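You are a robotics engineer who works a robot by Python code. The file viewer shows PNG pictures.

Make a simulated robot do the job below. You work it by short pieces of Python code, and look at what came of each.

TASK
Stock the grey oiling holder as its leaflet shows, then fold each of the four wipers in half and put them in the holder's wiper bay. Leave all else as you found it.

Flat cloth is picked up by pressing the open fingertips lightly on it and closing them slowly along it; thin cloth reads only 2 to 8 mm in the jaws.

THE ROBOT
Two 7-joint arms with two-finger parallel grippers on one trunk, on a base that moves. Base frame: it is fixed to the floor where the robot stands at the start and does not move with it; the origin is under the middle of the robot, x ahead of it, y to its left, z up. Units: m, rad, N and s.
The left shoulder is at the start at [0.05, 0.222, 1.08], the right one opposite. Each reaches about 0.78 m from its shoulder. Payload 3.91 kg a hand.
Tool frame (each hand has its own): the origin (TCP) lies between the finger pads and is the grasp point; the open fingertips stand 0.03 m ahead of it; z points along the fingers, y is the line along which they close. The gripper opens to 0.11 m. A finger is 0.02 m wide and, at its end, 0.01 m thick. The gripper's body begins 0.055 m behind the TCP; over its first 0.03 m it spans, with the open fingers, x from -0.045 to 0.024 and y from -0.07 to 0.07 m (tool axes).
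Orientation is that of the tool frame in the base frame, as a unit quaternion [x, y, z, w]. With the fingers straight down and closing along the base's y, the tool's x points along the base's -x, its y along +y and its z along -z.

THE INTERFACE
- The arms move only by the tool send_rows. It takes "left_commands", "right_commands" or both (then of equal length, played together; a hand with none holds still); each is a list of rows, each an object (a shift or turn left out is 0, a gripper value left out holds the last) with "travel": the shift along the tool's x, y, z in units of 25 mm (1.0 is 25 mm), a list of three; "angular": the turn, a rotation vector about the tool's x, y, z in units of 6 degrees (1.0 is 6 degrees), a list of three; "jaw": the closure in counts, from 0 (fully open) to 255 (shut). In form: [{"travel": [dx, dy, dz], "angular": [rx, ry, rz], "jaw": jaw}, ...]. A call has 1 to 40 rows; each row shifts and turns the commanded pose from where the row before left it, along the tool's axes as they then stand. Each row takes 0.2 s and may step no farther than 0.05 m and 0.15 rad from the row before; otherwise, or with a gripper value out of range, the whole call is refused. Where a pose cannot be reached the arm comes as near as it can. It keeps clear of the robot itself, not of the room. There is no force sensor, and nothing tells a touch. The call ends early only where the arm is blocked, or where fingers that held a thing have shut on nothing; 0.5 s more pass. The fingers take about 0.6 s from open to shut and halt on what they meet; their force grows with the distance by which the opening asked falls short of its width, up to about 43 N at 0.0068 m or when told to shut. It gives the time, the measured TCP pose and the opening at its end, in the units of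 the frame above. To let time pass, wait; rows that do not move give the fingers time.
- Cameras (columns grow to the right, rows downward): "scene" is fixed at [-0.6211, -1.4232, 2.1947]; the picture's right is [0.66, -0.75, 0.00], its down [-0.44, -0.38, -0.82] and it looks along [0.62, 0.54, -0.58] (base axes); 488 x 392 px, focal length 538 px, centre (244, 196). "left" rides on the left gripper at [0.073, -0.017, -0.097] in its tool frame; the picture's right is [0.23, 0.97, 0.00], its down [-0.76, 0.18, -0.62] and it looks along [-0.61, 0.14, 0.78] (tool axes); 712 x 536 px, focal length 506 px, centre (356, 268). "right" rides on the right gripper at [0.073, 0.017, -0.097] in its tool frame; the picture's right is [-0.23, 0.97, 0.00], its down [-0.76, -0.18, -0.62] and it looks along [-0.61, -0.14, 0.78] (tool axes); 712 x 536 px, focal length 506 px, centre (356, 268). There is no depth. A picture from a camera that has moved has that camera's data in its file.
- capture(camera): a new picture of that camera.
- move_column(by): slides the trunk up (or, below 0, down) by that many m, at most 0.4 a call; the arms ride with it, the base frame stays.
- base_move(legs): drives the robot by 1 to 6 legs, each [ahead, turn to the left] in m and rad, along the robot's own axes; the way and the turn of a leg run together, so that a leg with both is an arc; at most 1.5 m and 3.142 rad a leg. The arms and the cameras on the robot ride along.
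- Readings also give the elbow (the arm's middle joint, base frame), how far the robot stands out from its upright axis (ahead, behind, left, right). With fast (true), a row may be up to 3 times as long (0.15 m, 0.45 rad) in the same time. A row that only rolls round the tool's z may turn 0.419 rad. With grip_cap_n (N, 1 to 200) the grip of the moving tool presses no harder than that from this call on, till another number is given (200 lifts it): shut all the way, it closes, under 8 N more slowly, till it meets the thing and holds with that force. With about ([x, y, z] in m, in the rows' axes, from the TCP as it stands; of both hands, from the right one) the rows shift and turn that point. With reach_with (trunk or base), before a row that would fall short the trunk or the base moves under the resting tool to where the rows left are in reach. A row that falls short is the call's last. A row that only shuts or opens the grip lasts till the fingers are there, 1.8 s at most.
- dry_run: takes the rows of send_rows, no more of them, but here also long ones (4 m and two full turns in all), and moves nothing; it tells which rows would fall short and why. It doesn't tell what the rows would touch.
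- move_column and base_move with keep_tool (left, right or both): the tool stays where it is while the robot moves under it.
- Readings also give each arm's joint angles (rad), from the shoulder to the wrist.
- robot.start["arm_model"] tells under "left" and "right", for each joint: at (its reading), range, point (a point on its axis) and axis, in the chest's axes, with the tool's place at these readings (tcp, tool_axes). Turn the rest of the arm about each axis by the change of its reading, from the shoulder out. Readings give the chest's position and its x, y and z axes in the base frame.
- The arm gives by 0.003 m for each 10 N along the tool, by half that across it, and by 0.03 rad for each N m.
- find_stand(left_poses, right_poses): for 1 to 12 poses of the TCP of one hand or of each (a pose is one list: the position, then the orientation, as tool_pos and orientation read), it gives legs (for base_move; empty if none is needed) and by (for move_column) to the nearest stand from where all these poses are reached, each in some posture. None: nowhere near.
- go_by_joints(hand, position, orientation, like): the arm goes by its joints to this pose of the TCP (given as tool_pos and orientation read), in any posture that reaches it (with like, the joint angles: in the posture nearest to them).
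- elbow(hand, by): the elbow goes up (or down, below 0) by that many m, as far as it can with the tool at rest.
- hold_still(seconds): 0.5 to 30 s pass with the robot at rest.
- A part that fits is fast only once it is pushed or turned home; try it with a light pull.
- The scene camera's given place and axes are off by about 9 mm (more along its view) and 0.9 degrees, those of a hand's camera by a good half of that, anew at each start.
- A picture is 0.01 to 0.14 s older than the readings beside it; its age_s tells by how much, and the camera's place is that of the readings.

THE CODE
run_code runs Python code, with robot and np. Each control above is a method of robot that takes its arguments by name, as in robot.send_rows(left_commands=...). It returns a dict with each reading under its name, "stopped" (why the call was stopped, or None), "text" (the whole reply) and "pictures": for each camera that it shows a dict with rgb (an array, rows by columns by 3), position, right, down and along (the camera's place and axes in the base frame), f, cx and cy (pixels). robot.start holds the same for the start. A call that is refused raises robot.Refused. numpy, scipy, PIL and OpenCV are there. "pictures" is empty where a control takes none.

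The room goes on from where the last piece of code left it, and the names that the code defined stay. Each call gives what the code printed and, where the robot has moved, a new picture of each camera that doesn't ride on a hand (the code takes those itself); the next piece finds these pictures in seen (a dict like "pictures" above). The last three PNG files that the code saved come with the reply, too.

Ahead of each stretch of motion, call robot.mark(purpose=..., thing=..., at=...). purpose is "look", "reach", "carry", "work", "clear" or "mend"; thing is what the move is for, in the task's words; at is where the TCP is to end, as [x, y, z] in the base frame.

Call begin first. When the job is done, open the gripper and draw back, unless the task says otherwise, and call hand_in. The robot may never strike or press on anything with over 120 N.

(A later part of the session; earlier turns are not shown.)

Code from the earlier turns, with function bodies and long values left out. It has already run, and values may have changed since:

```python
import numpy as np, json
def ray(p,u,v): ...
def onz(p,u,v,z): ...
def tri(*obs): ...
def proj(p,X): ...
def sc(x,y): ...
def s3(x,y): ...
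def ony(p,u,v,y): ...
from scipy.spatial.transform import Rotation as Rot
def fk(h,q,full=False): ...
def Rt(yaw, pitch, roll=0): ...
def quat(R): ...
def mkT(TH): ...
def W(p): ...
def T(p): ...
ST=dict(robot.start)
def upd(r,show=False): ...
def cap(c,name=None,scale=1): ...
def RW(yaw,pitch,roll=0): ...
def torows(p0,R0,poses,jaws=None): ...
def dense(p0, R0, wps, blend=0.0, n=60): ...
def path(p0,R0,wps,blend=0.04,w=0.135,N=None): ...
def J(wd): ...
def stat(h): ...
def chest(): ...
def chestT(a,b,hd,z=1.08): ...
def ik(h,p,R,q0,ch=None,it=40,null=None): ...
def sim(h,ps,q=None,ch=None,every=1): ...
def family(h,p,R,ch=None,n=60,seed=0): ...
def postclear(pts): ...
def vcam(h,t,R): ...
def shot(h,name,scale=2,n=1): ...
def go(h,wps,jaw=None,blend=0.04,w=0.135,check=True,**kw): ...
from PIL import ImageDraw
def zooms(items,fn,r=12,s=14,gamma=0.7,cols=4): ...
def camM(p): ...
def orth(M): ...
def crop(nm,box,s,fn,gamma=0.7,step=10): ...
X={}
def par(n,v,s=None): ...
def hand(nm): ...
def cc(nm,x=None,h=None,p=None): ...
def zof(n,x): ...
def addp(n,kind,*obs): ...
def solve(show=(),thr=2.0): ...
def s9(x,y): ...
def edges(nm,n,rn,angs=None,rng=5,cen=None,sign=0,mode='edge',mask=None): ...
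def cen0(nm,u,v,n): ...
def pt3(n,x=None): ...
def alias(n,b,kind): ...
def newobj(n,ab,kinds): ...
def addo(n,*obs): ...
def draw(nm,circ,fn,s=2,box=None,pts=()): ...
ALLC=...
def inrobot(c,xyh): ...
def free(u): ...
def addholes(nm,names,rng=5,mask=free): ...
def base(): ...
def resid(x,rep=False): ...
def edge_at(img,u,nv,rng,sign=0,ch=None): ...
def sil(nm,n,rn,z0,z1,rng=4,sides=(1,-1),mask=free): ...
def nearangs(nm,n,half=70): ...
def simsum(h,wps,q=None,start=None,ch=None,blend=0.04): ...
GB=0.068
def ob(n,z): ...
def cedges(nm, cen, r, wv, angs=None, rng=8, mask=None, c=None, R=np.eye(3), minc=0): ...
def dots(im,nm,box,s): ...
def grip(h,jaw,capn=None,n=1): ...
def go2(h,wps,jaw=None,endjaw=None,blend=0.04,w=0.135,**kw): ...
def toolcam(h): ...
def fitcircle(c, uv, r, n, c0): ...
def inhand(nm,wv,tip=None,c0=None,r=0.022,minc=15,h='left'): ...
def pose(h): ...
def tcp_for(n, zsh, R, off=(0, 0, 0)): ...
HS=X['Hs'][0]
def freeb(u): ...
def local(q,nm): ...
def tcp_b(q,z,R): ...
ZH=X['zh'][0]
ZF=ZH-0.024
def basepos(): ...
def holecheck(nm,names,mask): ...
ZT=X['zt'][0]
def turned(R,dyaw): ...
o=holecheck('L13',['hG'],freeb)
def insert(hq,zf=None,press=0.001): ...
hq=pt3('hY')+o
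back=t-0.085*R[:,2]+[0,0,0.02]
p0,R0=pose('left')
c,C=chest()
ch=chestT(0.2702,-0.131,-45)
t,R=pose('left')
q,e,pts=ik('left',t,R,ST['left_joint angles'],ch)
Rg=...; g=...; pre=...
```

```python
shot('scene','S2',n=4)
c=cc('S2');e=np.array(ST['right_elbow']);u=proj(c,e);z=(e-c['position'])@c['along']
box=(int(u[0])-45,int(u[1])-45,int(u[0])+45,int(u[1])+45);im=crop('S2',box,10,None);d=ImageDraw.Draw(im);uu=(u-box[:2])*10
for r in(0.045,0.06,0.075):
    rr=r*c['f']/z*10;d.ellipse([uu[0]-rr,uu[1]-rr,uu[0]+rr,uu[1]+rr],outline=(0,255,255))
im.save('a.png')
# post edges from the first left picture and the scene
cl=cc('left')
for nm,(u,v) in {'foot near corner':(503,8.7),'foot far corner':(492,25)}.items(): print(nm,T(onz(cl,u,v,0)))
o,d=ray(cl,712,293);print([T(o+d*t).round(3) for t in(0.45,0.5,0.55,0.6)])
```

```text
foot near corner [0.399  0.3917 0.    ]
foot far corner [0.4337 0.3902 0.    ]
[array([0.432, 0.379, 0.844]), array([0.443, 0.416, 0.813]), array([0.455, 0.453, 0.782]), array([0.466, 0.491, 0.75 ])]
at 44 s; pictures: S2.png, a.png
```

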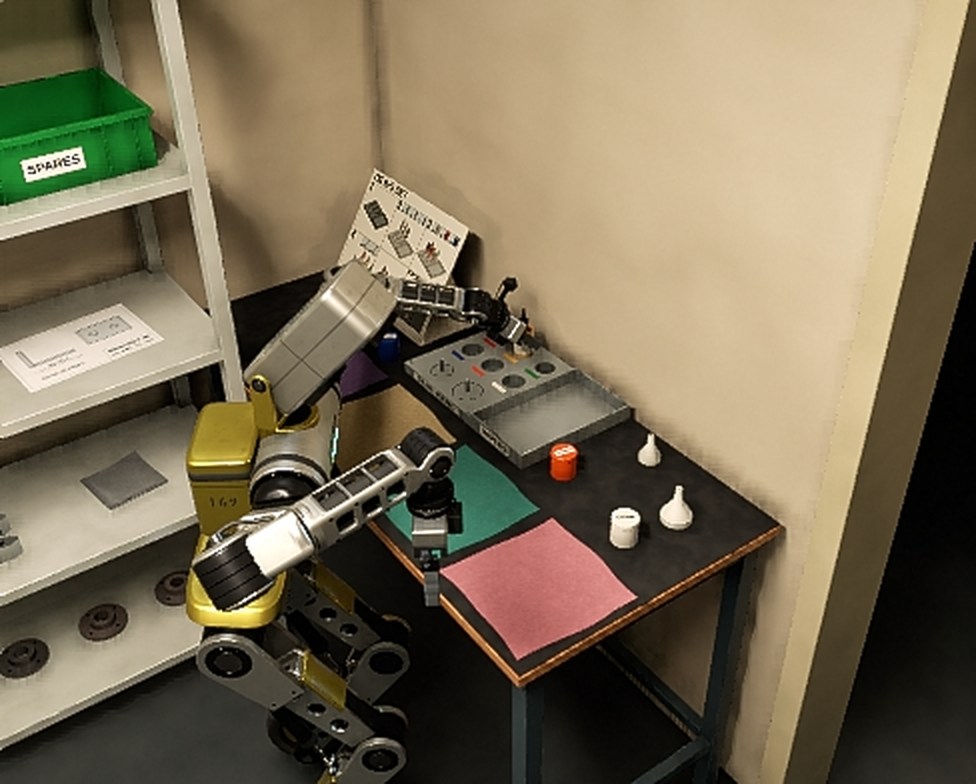

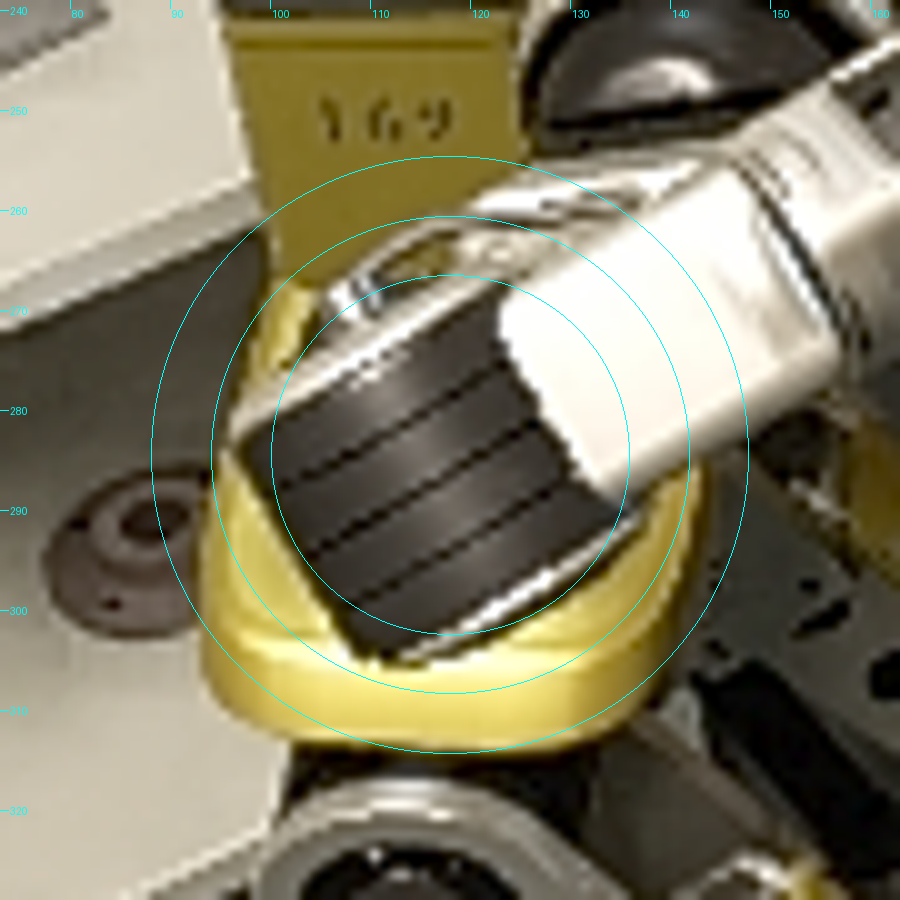

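```python
def postclear(pts):
    m=9
    for a,b in [(1,3),(3,5)]:
        for t in np.linspace(0,1,21):
            x=pts[a]*(1-t)+pts[b]*t
            m=min(m,np.hypot(max(x[0]-0.435,0),max(0.388-x[1],0)))
    return m
t,R=pose('left');back=t-0.085*R[:,2]+[0,0,0.025]
robot.mark(purpose='clear',thing='yellow oil bottle',at=back.tolist())
grip('left',J(0.062))
Rg=RW(72,45);g=ob('bG',ZT+GB);pre=g-0.04*Rg[:,2]+[0,0,0.035]
wps=[(back,R,0.035),(W([0.82,0.24,1.01]),RW(45,45),0.048),(g-0.075*Rg[:,2]+[0,0,0.055],RW(68,45),0.048),(pre,Rg,0.03)]
simsum('left',wps)
robot.mark(purpose='reach',thing='green oil bottle',at=g.tolist())
go2('left',wps,jaw=lambda p:J(0.062) if T(p)[0]>0.93 else J(0.072))
shot('left','L15',n=2);draw('L15',ALLC,'a.png',2,pts=[pt3('bGHn')])
```

```text
left grip 0.0626 T [1.0053 0.1159 0.8885]
  n 14 err 0.0000 [ 2.02  2.23 -1.7   1.82 -2.56  1.67  1.27] elb [0.451 0.314 1.005] minz 1.005 post 0.075 lim 0.18
left 14 rows; off [-0.2 -0.1  0.6] mm 0.12 deg
left T [0.7687 0.4141 0.9489] z-axis [ 0.2174  0.6732 -0.7067] x-axis [0.2169 0.6726 0.7075] grip 0.0716 elbow [0.4436 0.3208 1.044 ] q [1.791, 2.22, -1.632, 1.817, -2.45, 1.583, 1.382] chest [ 0.2703 -0.131   1.0807]
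at 48 s; pictures: scene, L15.png, a.png
```

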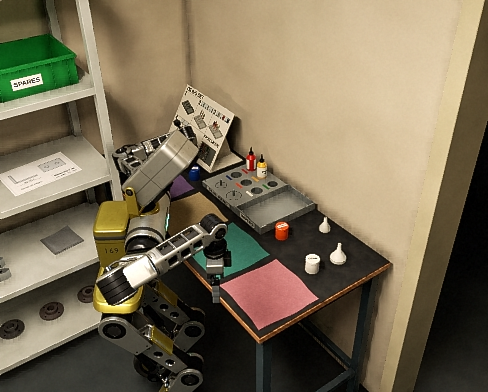

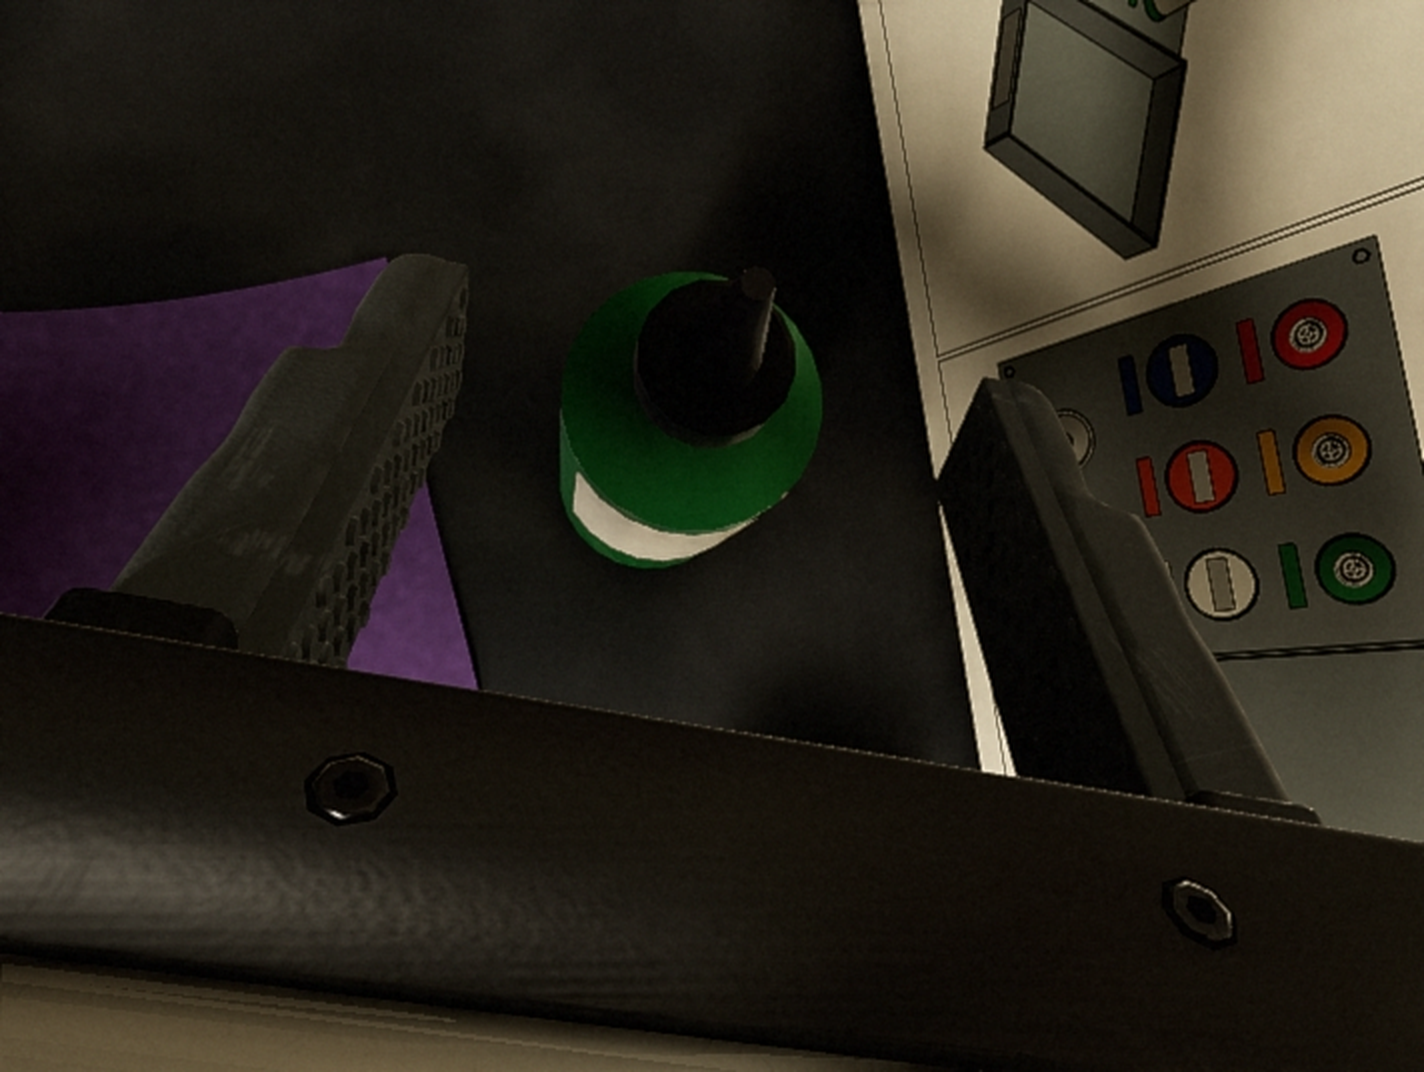

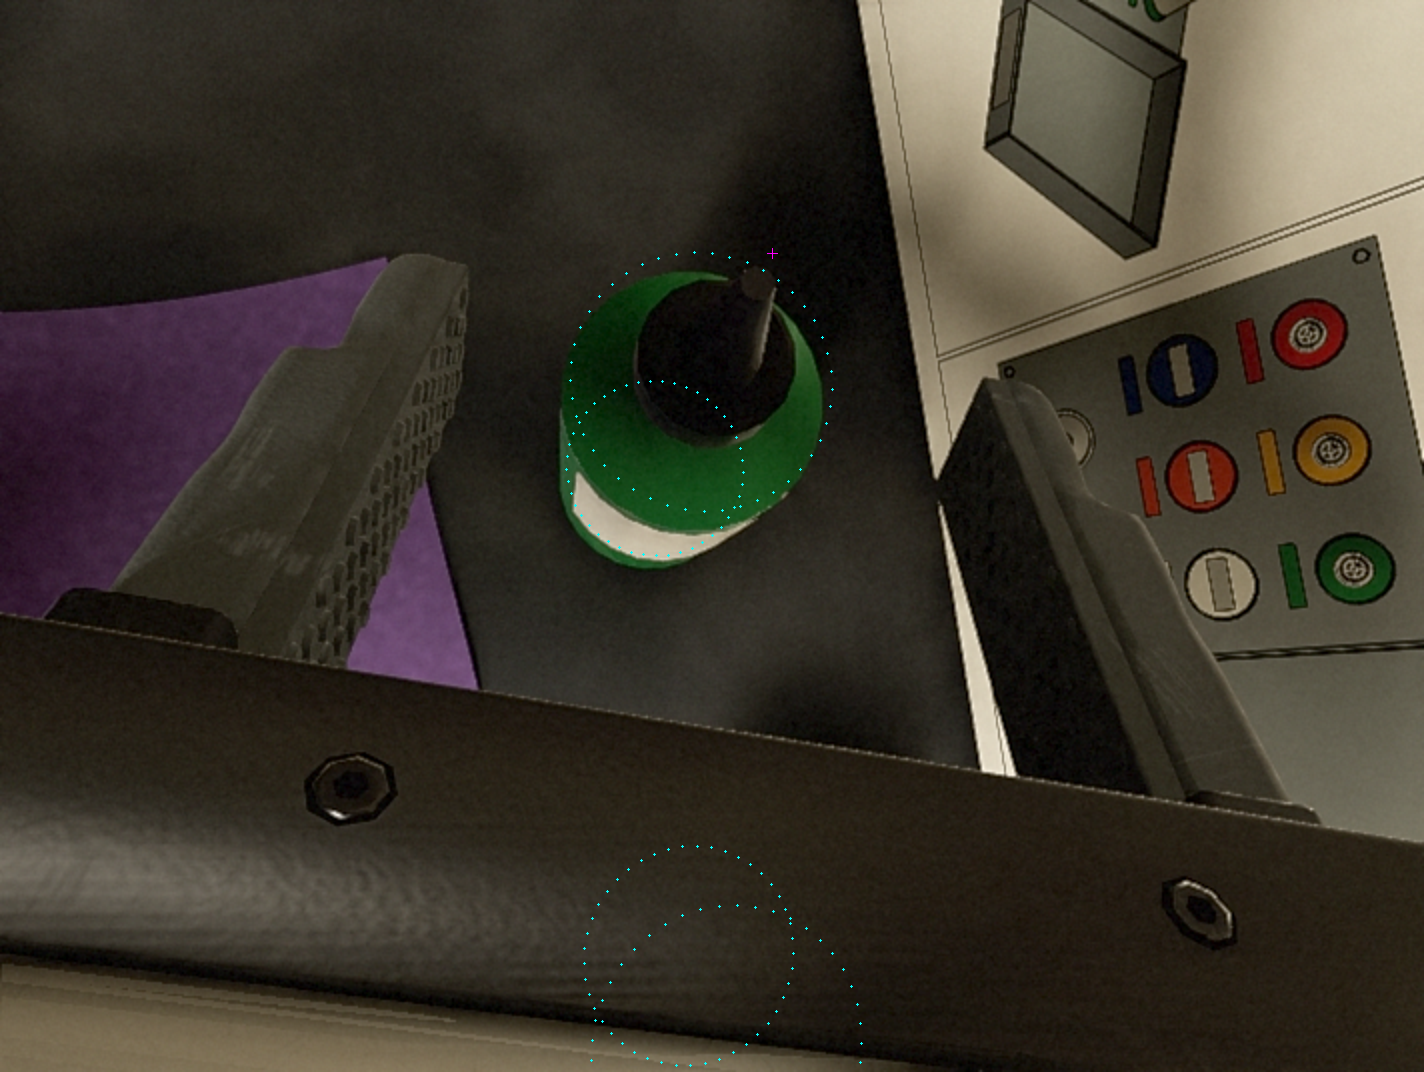

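```python
GRN=(-0.7,1,-0.3)
c0=onz(cc('L15'),346,201,ZT+HS)
cen,_,e=inhand('L15',GRN,None,c0,minc=6)
cen=onz(cc('L15'),*proj(cc('L15'),cen),ZT+HS+0.001);print(T(cen),T(onz(cc('L15'),378.7,141.5,ZT+X['Hn'][0])))
g=np.r_[cen[:2],ZT+GB]
go2('left',[(g,Rg,0.024)],endjaw=255)
shot('left','L16',n=2)
cen,ax,e=inhand('L16',GRN,None,cen,minc=5)
draw('L16',[(cen,0.022)],'a.png',2,pts=[cen+[0,0,X['Hn'][0]-HS]])
```

```text
shoulder T [0.7753 0.4377 0.9038] tool [-0.0146 -0.001   0.0491] med 0.36 80
[0.7753 0.4377 0.9036] [0.7753 0.4379 0.9588]
left 5 rows; off [ 0.3 -0.   0.1] mm 0.12 deg
left T [0.7756 0.4377 0.8851] z-axis [ 0.2179  0.6738 -0.706 ] x-axis [0.2173 0.6717 0.7082] grip 0.0437 elbow [0.4457 0.3204 1.036 ] q [1.806, 2.213, -1.827, 1.698, -2.499, 1.386, 1.454] chest [ 0.2704 -0.1309  1.0785]
shoulder T [0.776  0.4382 0.9031] tool [ 0.0132  0.0002 -0.0123] med 0.2 39
at 51 s; pictures: scene, L16.png, a.png
```

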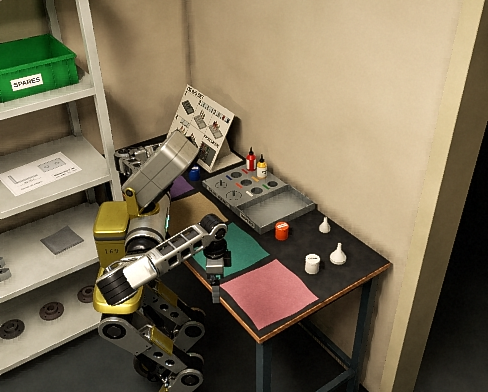

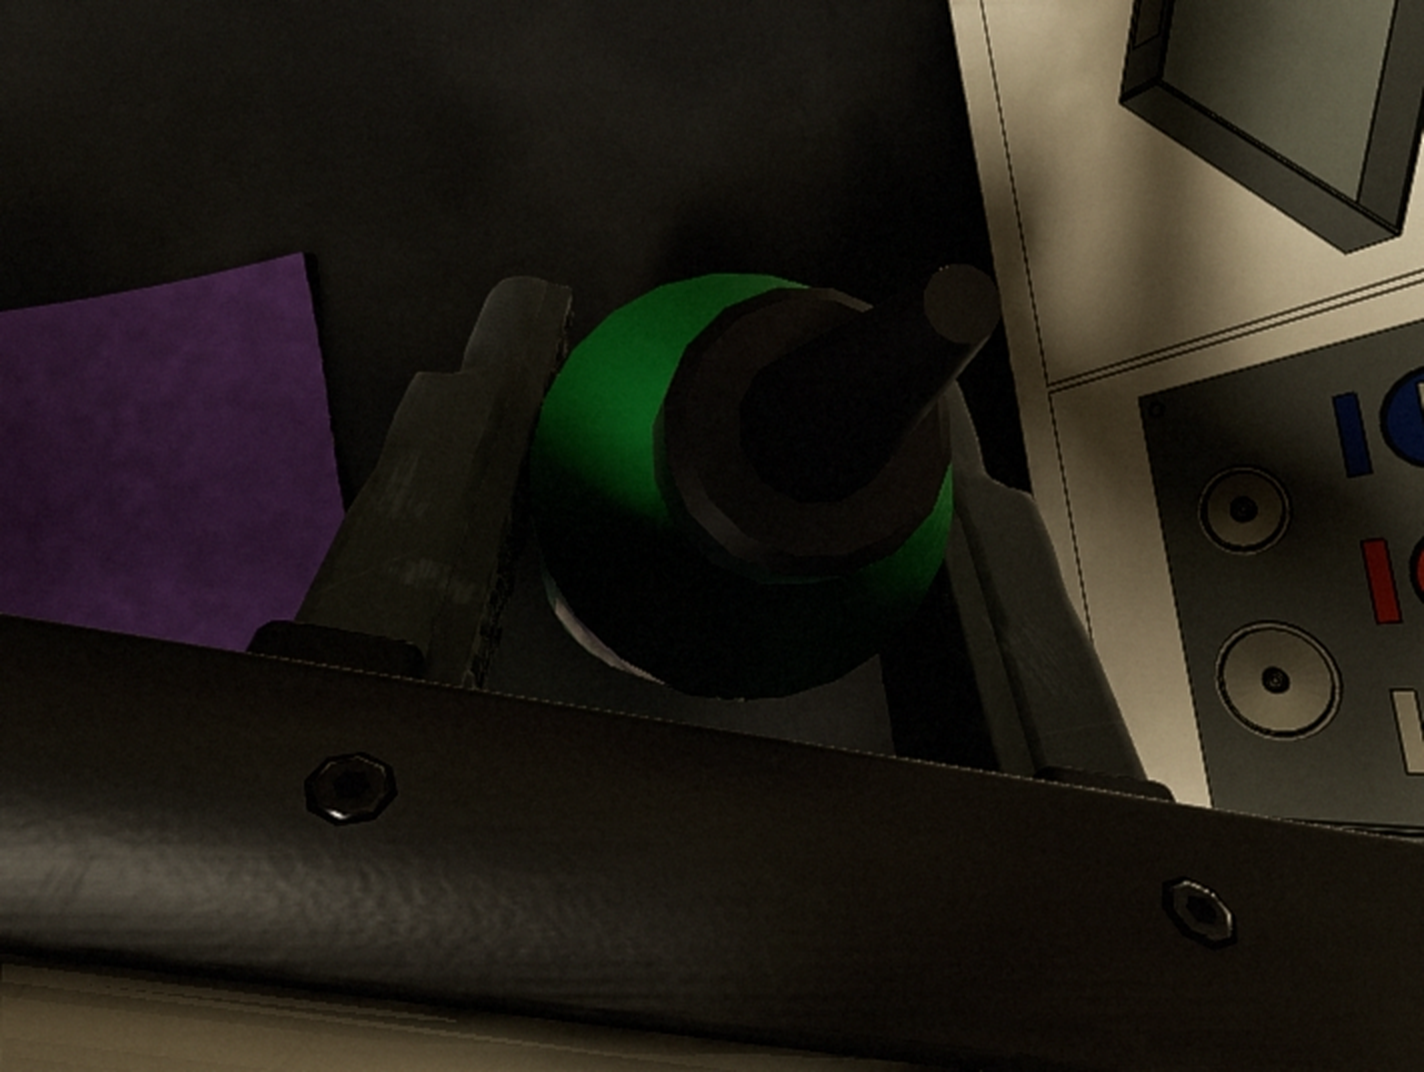

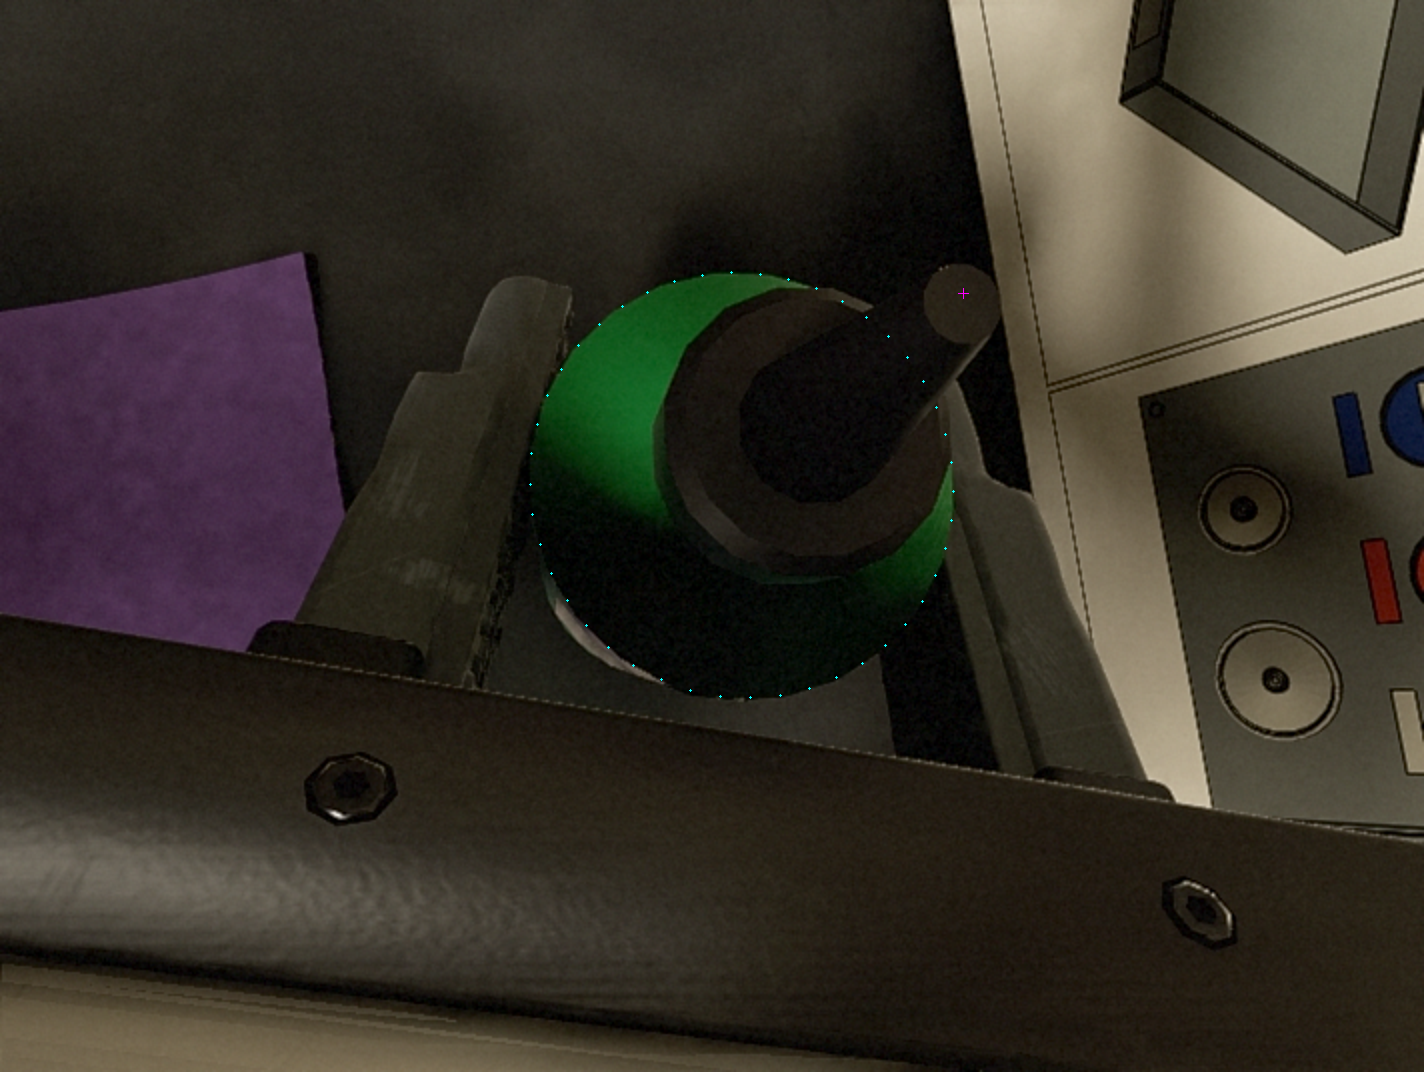

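```python
t,R=pose('left');HELD=dict(base=R.T@(np.r_[cen[:2],ZT]-t))
Rh=turned(R,-70);hq=pt3('hG')+W([-0.0004,-0.0004,0])
wps=[(t+W([0.0,-0.005,0.095]),R,0.035),(W([0.81,0.27,0.985]),turned(R,-20),0.048),(tcp_b(hq,0.905,Rh)-W([0.075,0.0,0]),Rh,0.048),(tcp_b(hq,ZH+0.035,Rh),Rh,0.035),(tcp_b(hq,ZH+0.007,Rh),Rh,0.015)]
simsum('left',wps,blend=0.04)
robot.mark(purpose='carry',thing='green oil bottle',at=tcp_b(hq,ZF,Rh).tolist())
go2('left',wps,blend=0.04)
shot('left','L17',n=2)
print('base off',(T(basepos()-hq)*1000).round(1));draw('L17',ALLC,'a.png',1)
```

```text
n 17 err 0.0000 [ 1.65  1.4  -1.74  1.61 -2.24  1.01  1.08] elb [0.658 0.225 1.081] minz 1.041 post 0.068 lim 0.29
left 17 rows; off [-1.5 -1.2 -0.4] mm 0.41 deg
left T [1.0031 0.0355 0.9194] z-axis [ 0.7059  0.0209 -0.708 ] x-axis [0.7077 0.0211 0.7062] grip 0.0435 elbow [0.6567 0.2266 1.082 ] q [1.635, 1.401, -1.733, 1.618, -2.238, 1.002, 1.075] chest [ 0.2706 -0.1308  1.0802]
base off [-1.7 -1.2  6.6]
at 55 s; pictures: scene, L17.png, a.png
```

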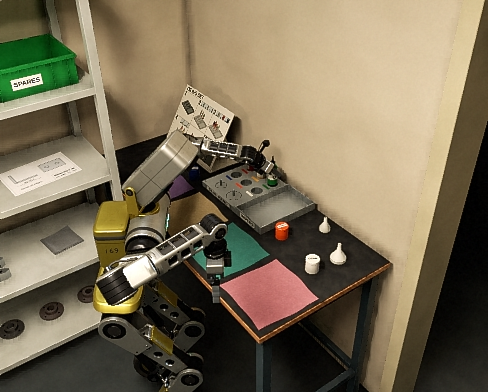

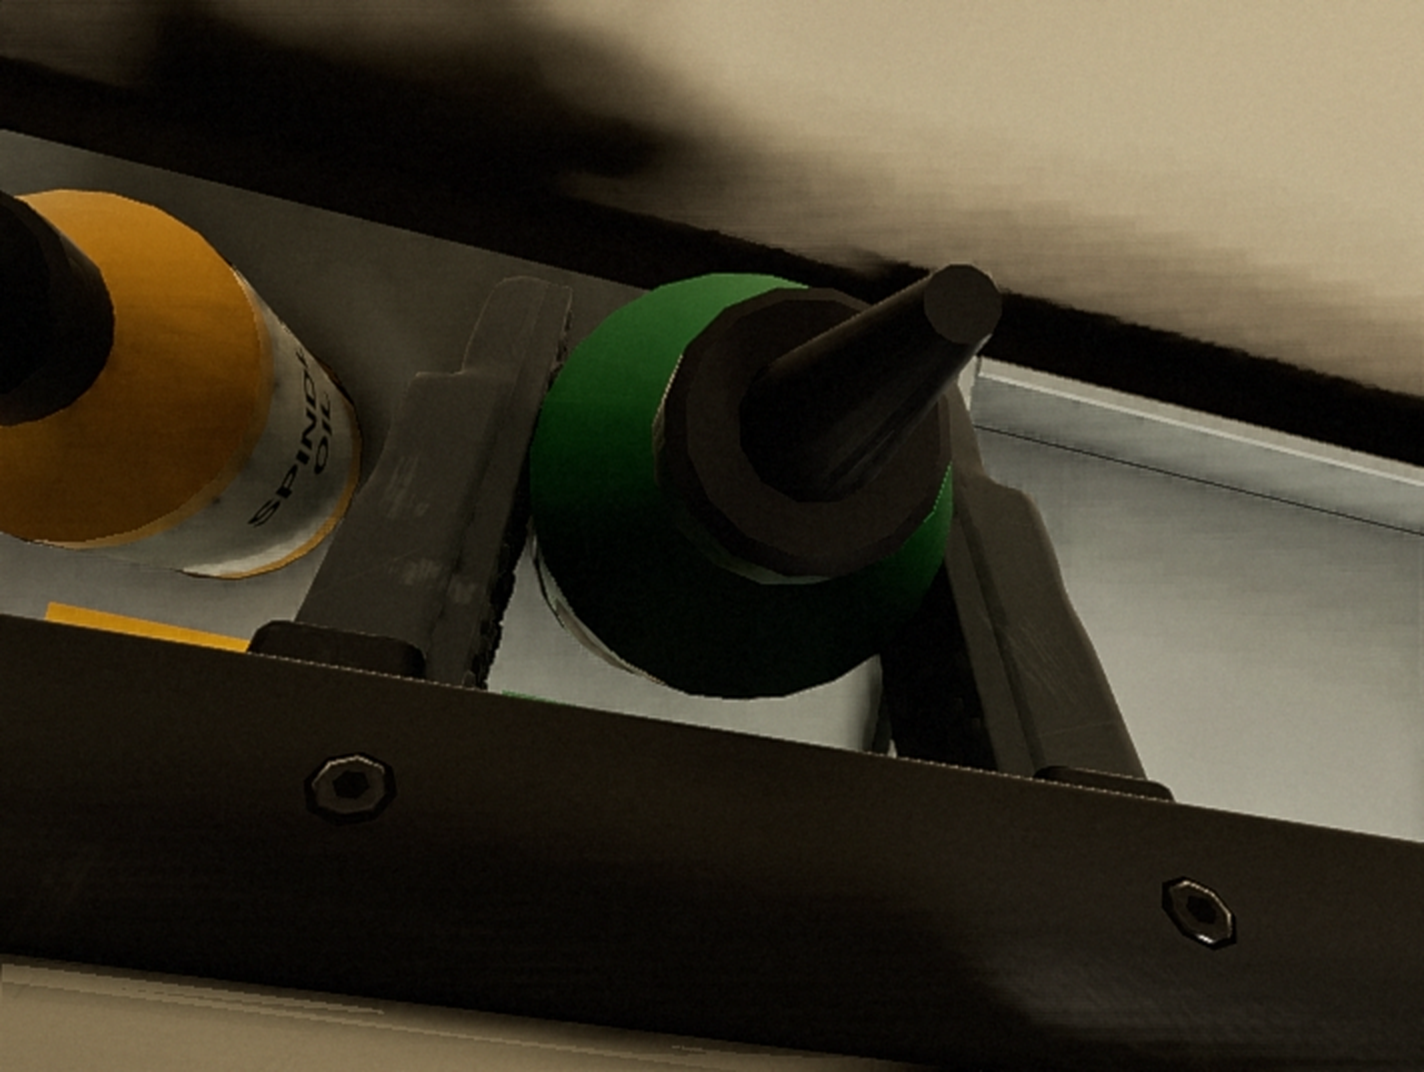

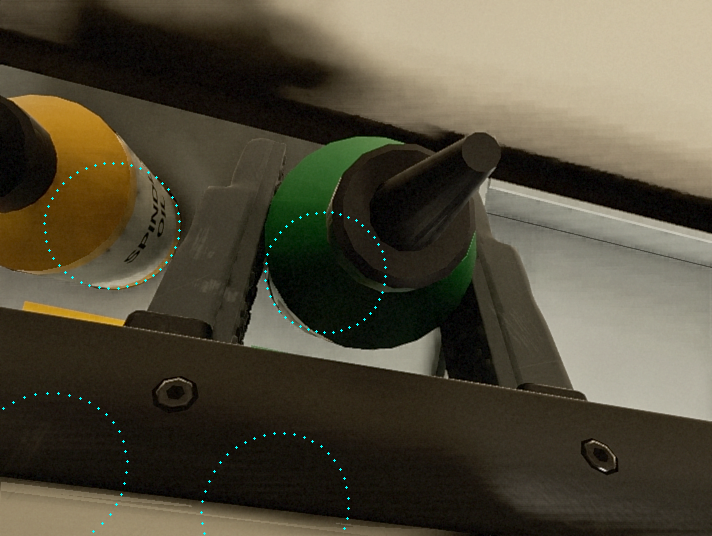

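```python
insert(hq)
shot('left','L18',1)
HT=X['Ht'][0]
def ang(nm,u1,u2,z):
    d=T(onz(cc(nm),*u2,z)-onz(cc(nm),*u1,z));return np.degrees(np.arctan2(d[1],d[0]))
print('blue',ang('L2',(380+135/5,147/5),(380+425/5,167/5),ZT+HT))
print('orange',ang('R1',(160+1119/3,200+186/3),(160+1101/3,200+291/3),ZT+HT))
print('white',ang('L12',(1241/2,393/2),(1277/2,183/2),ZT+HT))
for u in[(551,700),(566,700),(782,15),(793,22),(1036,778),(1047,778),(1186,189),(1141,215),(775,72),(998,770)]: print(u,T(onz(cc('L3'),u[0]/2,u[1]/2,0.853)),T(onz(cc('L3'),u[0]/2,u[1]/2,0.82)))
```

```text
left 3 rows; off [-0.3  0.8  0.3] mm 0.11 deg
left T [1.0045 0.0375 0.9061] z-axis [ 0.7057  0.0227 -0.7081] x-axis [0.7078 0.0203 0.7061] grip 0.0435 elbow [0.6569 0.2256 1.079 ] q [1.607, 1.396, -1.744, 1.604, -2.255, 0.969, 1.096] chest [ 0.2705 -0.1309  1.0802]
entry off [-0.3  0.9  0.3] 0.11
left 3 rows; off [ 0.5 -0.2  1.4] mm 0.16 deg
left T [1.0053 0.0364 0.8892] z-axis [ 0.706   0.0216 -0.7079] x-axis [0.7075 0.0229 0.7063] grip 0.0435 elbow [0.6596 0.2232 1.076 ] q [1.567, 1.384, -1.754, 1.59, -2.286, 0.929, 1.138] chest [ 0.2702 -0.131   1.0802]
seat off [ 0.5 -0.4  0.4]
blue 140.31656286861906
orange -10.146775315299514
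white -34.43674111562387
(551, 700) [ 0.7813 -0.0124  0.853 ] [ 0.7797 -0.0128  0.82  ]
(566, 700) [ 0.7828 -0.0173  0.853 ] [ 0.7813 -0.0181  0.82  ]
(782, 15) [ 1.0534 -0.0131  0.853 ] [ 1.0769 -0.0135  0.82  ]
(793, 22) [ 1.0523 -0.0179  0.853 ] [ 1.0758 -0.0188  0.82  ]
(1036, 778) [ 0.8064 -0.1891  0.853 ] [ 0.8071 -0.2058  0.82  ]
(1047, 778) [ 0.8077 -0.1932  0.853 ] [ 0.8085 -0.2103  0.82  ]
(1186, 189) [ 1.0482 -0.1884  0.853 ] [ 1.0713 -0.2051  0.82  ]
(1141, 215) [ 1.0305 -0.1729  0.853 ] [ 1.0519 -0.1882  0.82  ]
(775, 72) [ 1.0302 -0.0174  0.853 ] [ 1.0516 -0.0183  0.82  ]
(998, 770) [ 0.805  -0.1742  0.853 ] [ 0.8055 -0.1896  0.82  ]
at 57 s; pictures: scene, L18.png
```

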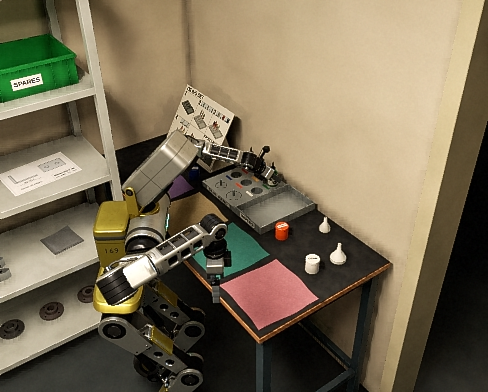

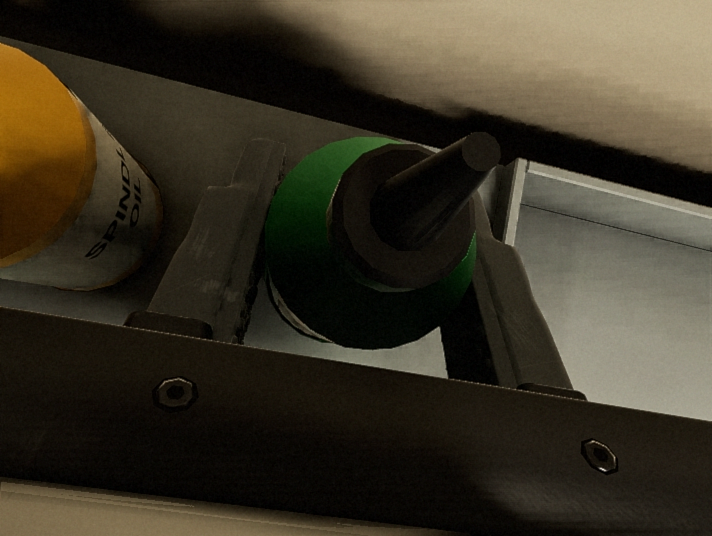

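```python
t,R=pose('left');back=t-0.085*R[:,2]+[0,0,0.025]
robot.mark(purpose='clear',thing='green oil bottle',at=back.tolist())
grip('left',J(0.062))
def tin_tcp(q,R): return np.r_[q[:2],ZT+0.046]-0.018*R[:,2]
Rg=RW(60,30);g=tin_tcp(pt3('tB')+W([-0.002,-0.004,0]),Rg);pre=g-0.03*Rg[:,2]+[0,0,0.028]
wps=[(back,R,0.035),(g-0.06*Rg[:,2]+[0,0,0.04],RW(55,30),0.048),(pre,Rg,0.03)]
simsum('left',wps+[(g,Rg)])
robot.mark(purpose='reach',thing='blue grease tin',at=g.tolist())
go2('left',wps,jaw=lambda p:J(0.062) if T(p)[0]>0.93 else J(0.076))
shot('left','L19',n=2);draw('L19',ALLC,'a.png',2)
```

```text
left grip 0.0626 T [1.0052 0.0365 0.8869]
  n 13 err 0.0000 [ 1.78  2.22 -1.78  2.01 -2.23  1.52  1.45] elb [0.442 0.321 1.041] minz 1.041 post 0.067 lim 0.24
left 12 rows; off [-0.5  0.3  0.4] mm 0.2 deg
left T [0.7549 0.2983 0.933 ] z-axis [ 0.2522  0.4327 -0.8656] x-axis [0.4305 0.7509 0.5008] grip 0.0756 elbow [0.4411 0.3223 1.055 ] q [1.716, 2.22, -1.566, 2.073, -2.114, 1.658, 1.433] chest [ 0.2702 -0.131   1.0781]
at 60 s; pictures: scene, L19.png, a.png
```

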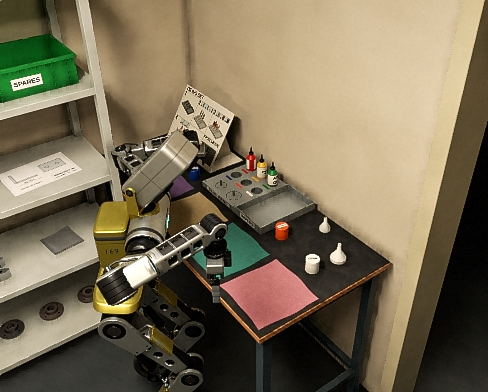

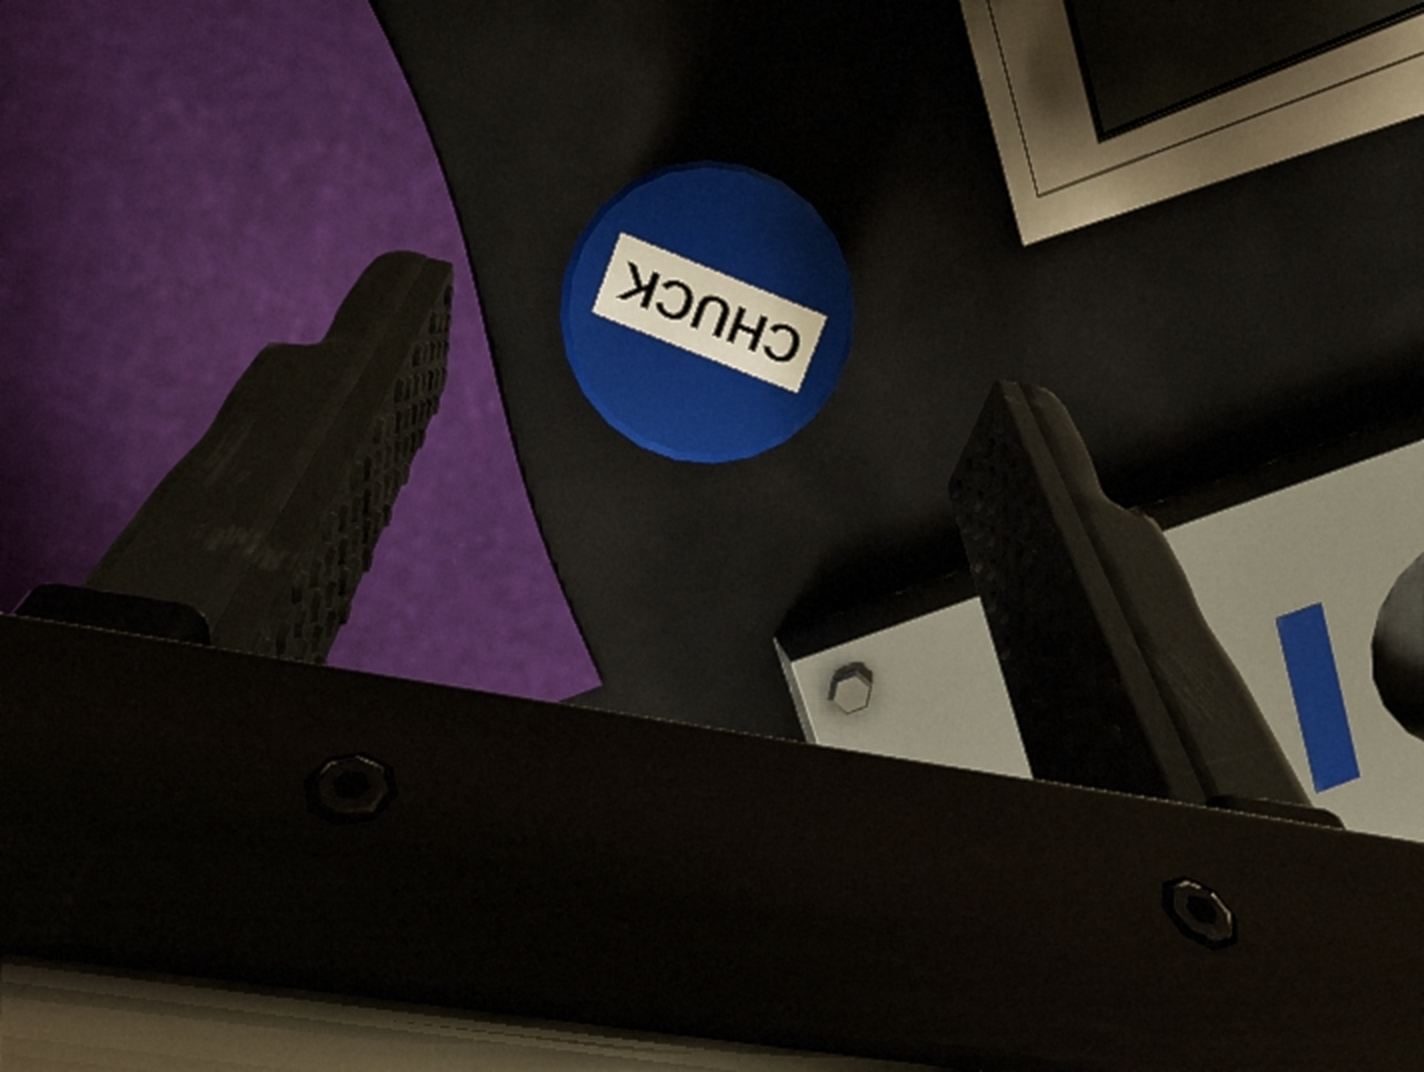

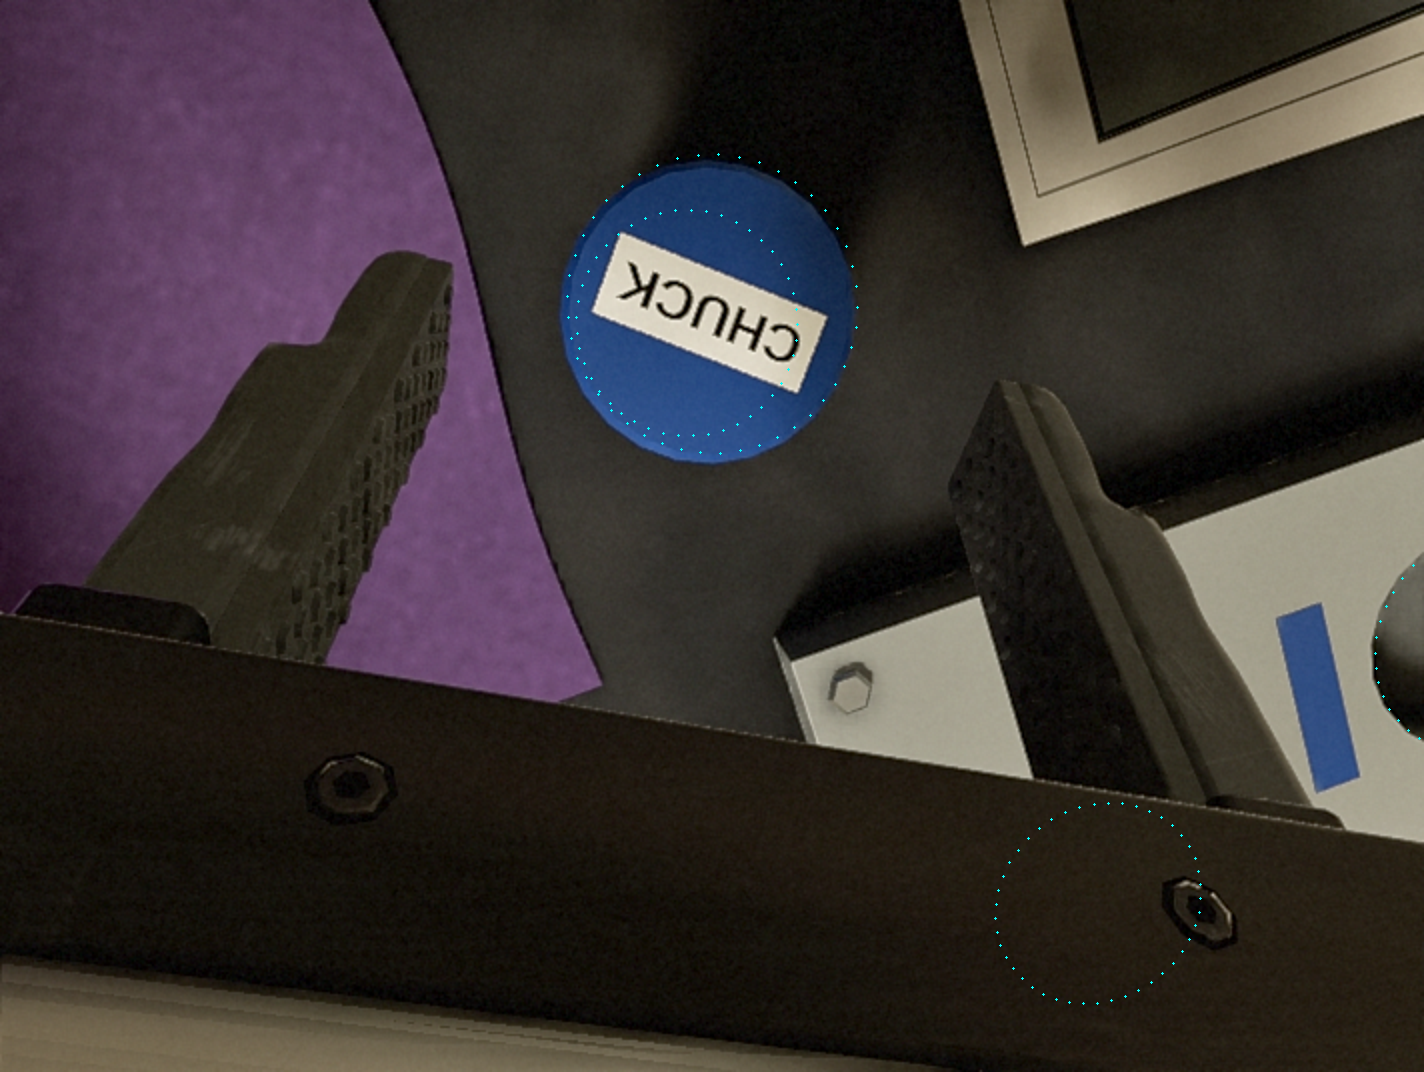

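```python
BLU=(-0.6,-0.4,1)
cen,_,e=inhand('L19',BLU,None,pt3('tBHt'),r=0.025,minc=8)
g=tin_tcp(cen,Rg)
go2('left',[(g,Rg,0.022)],endjaw=255)
shot('left','L20',n=2)
cen,ax,e=inhand('L20',BLU,None,cen,r=0.025,minc=6)
draw('L20',[(cen,0.025)],'a.png',2)
```

```text
shoulder T [0.7676 0.3216 0.8785] tool [-0.0043 -0.0009  0.0605] med 0.15 87
left 5 rows; off [ 0.2 -0.3  0.1] mm 0.34 deg
left T [0.7633 0.3135 0.8787] z-axis [ 0.2478  0.4379 -0.8642] x-axis [0.4337 0.7475 0.5032] grip 0.0508 elbow [0.4423 0.3216 1.051 ] q [1.726, 2.218, -1.761, 2.002, -2.208, 1.489, 1.459] chest [ 0.2704 -0.131   1.0799]
shoulder T [0.7677 0.3219 0.8763] tool [ 0.007  -0.0003  0.0068] med 0.25 77
at 63 s; pictures: scene, L20.png, a.png
```

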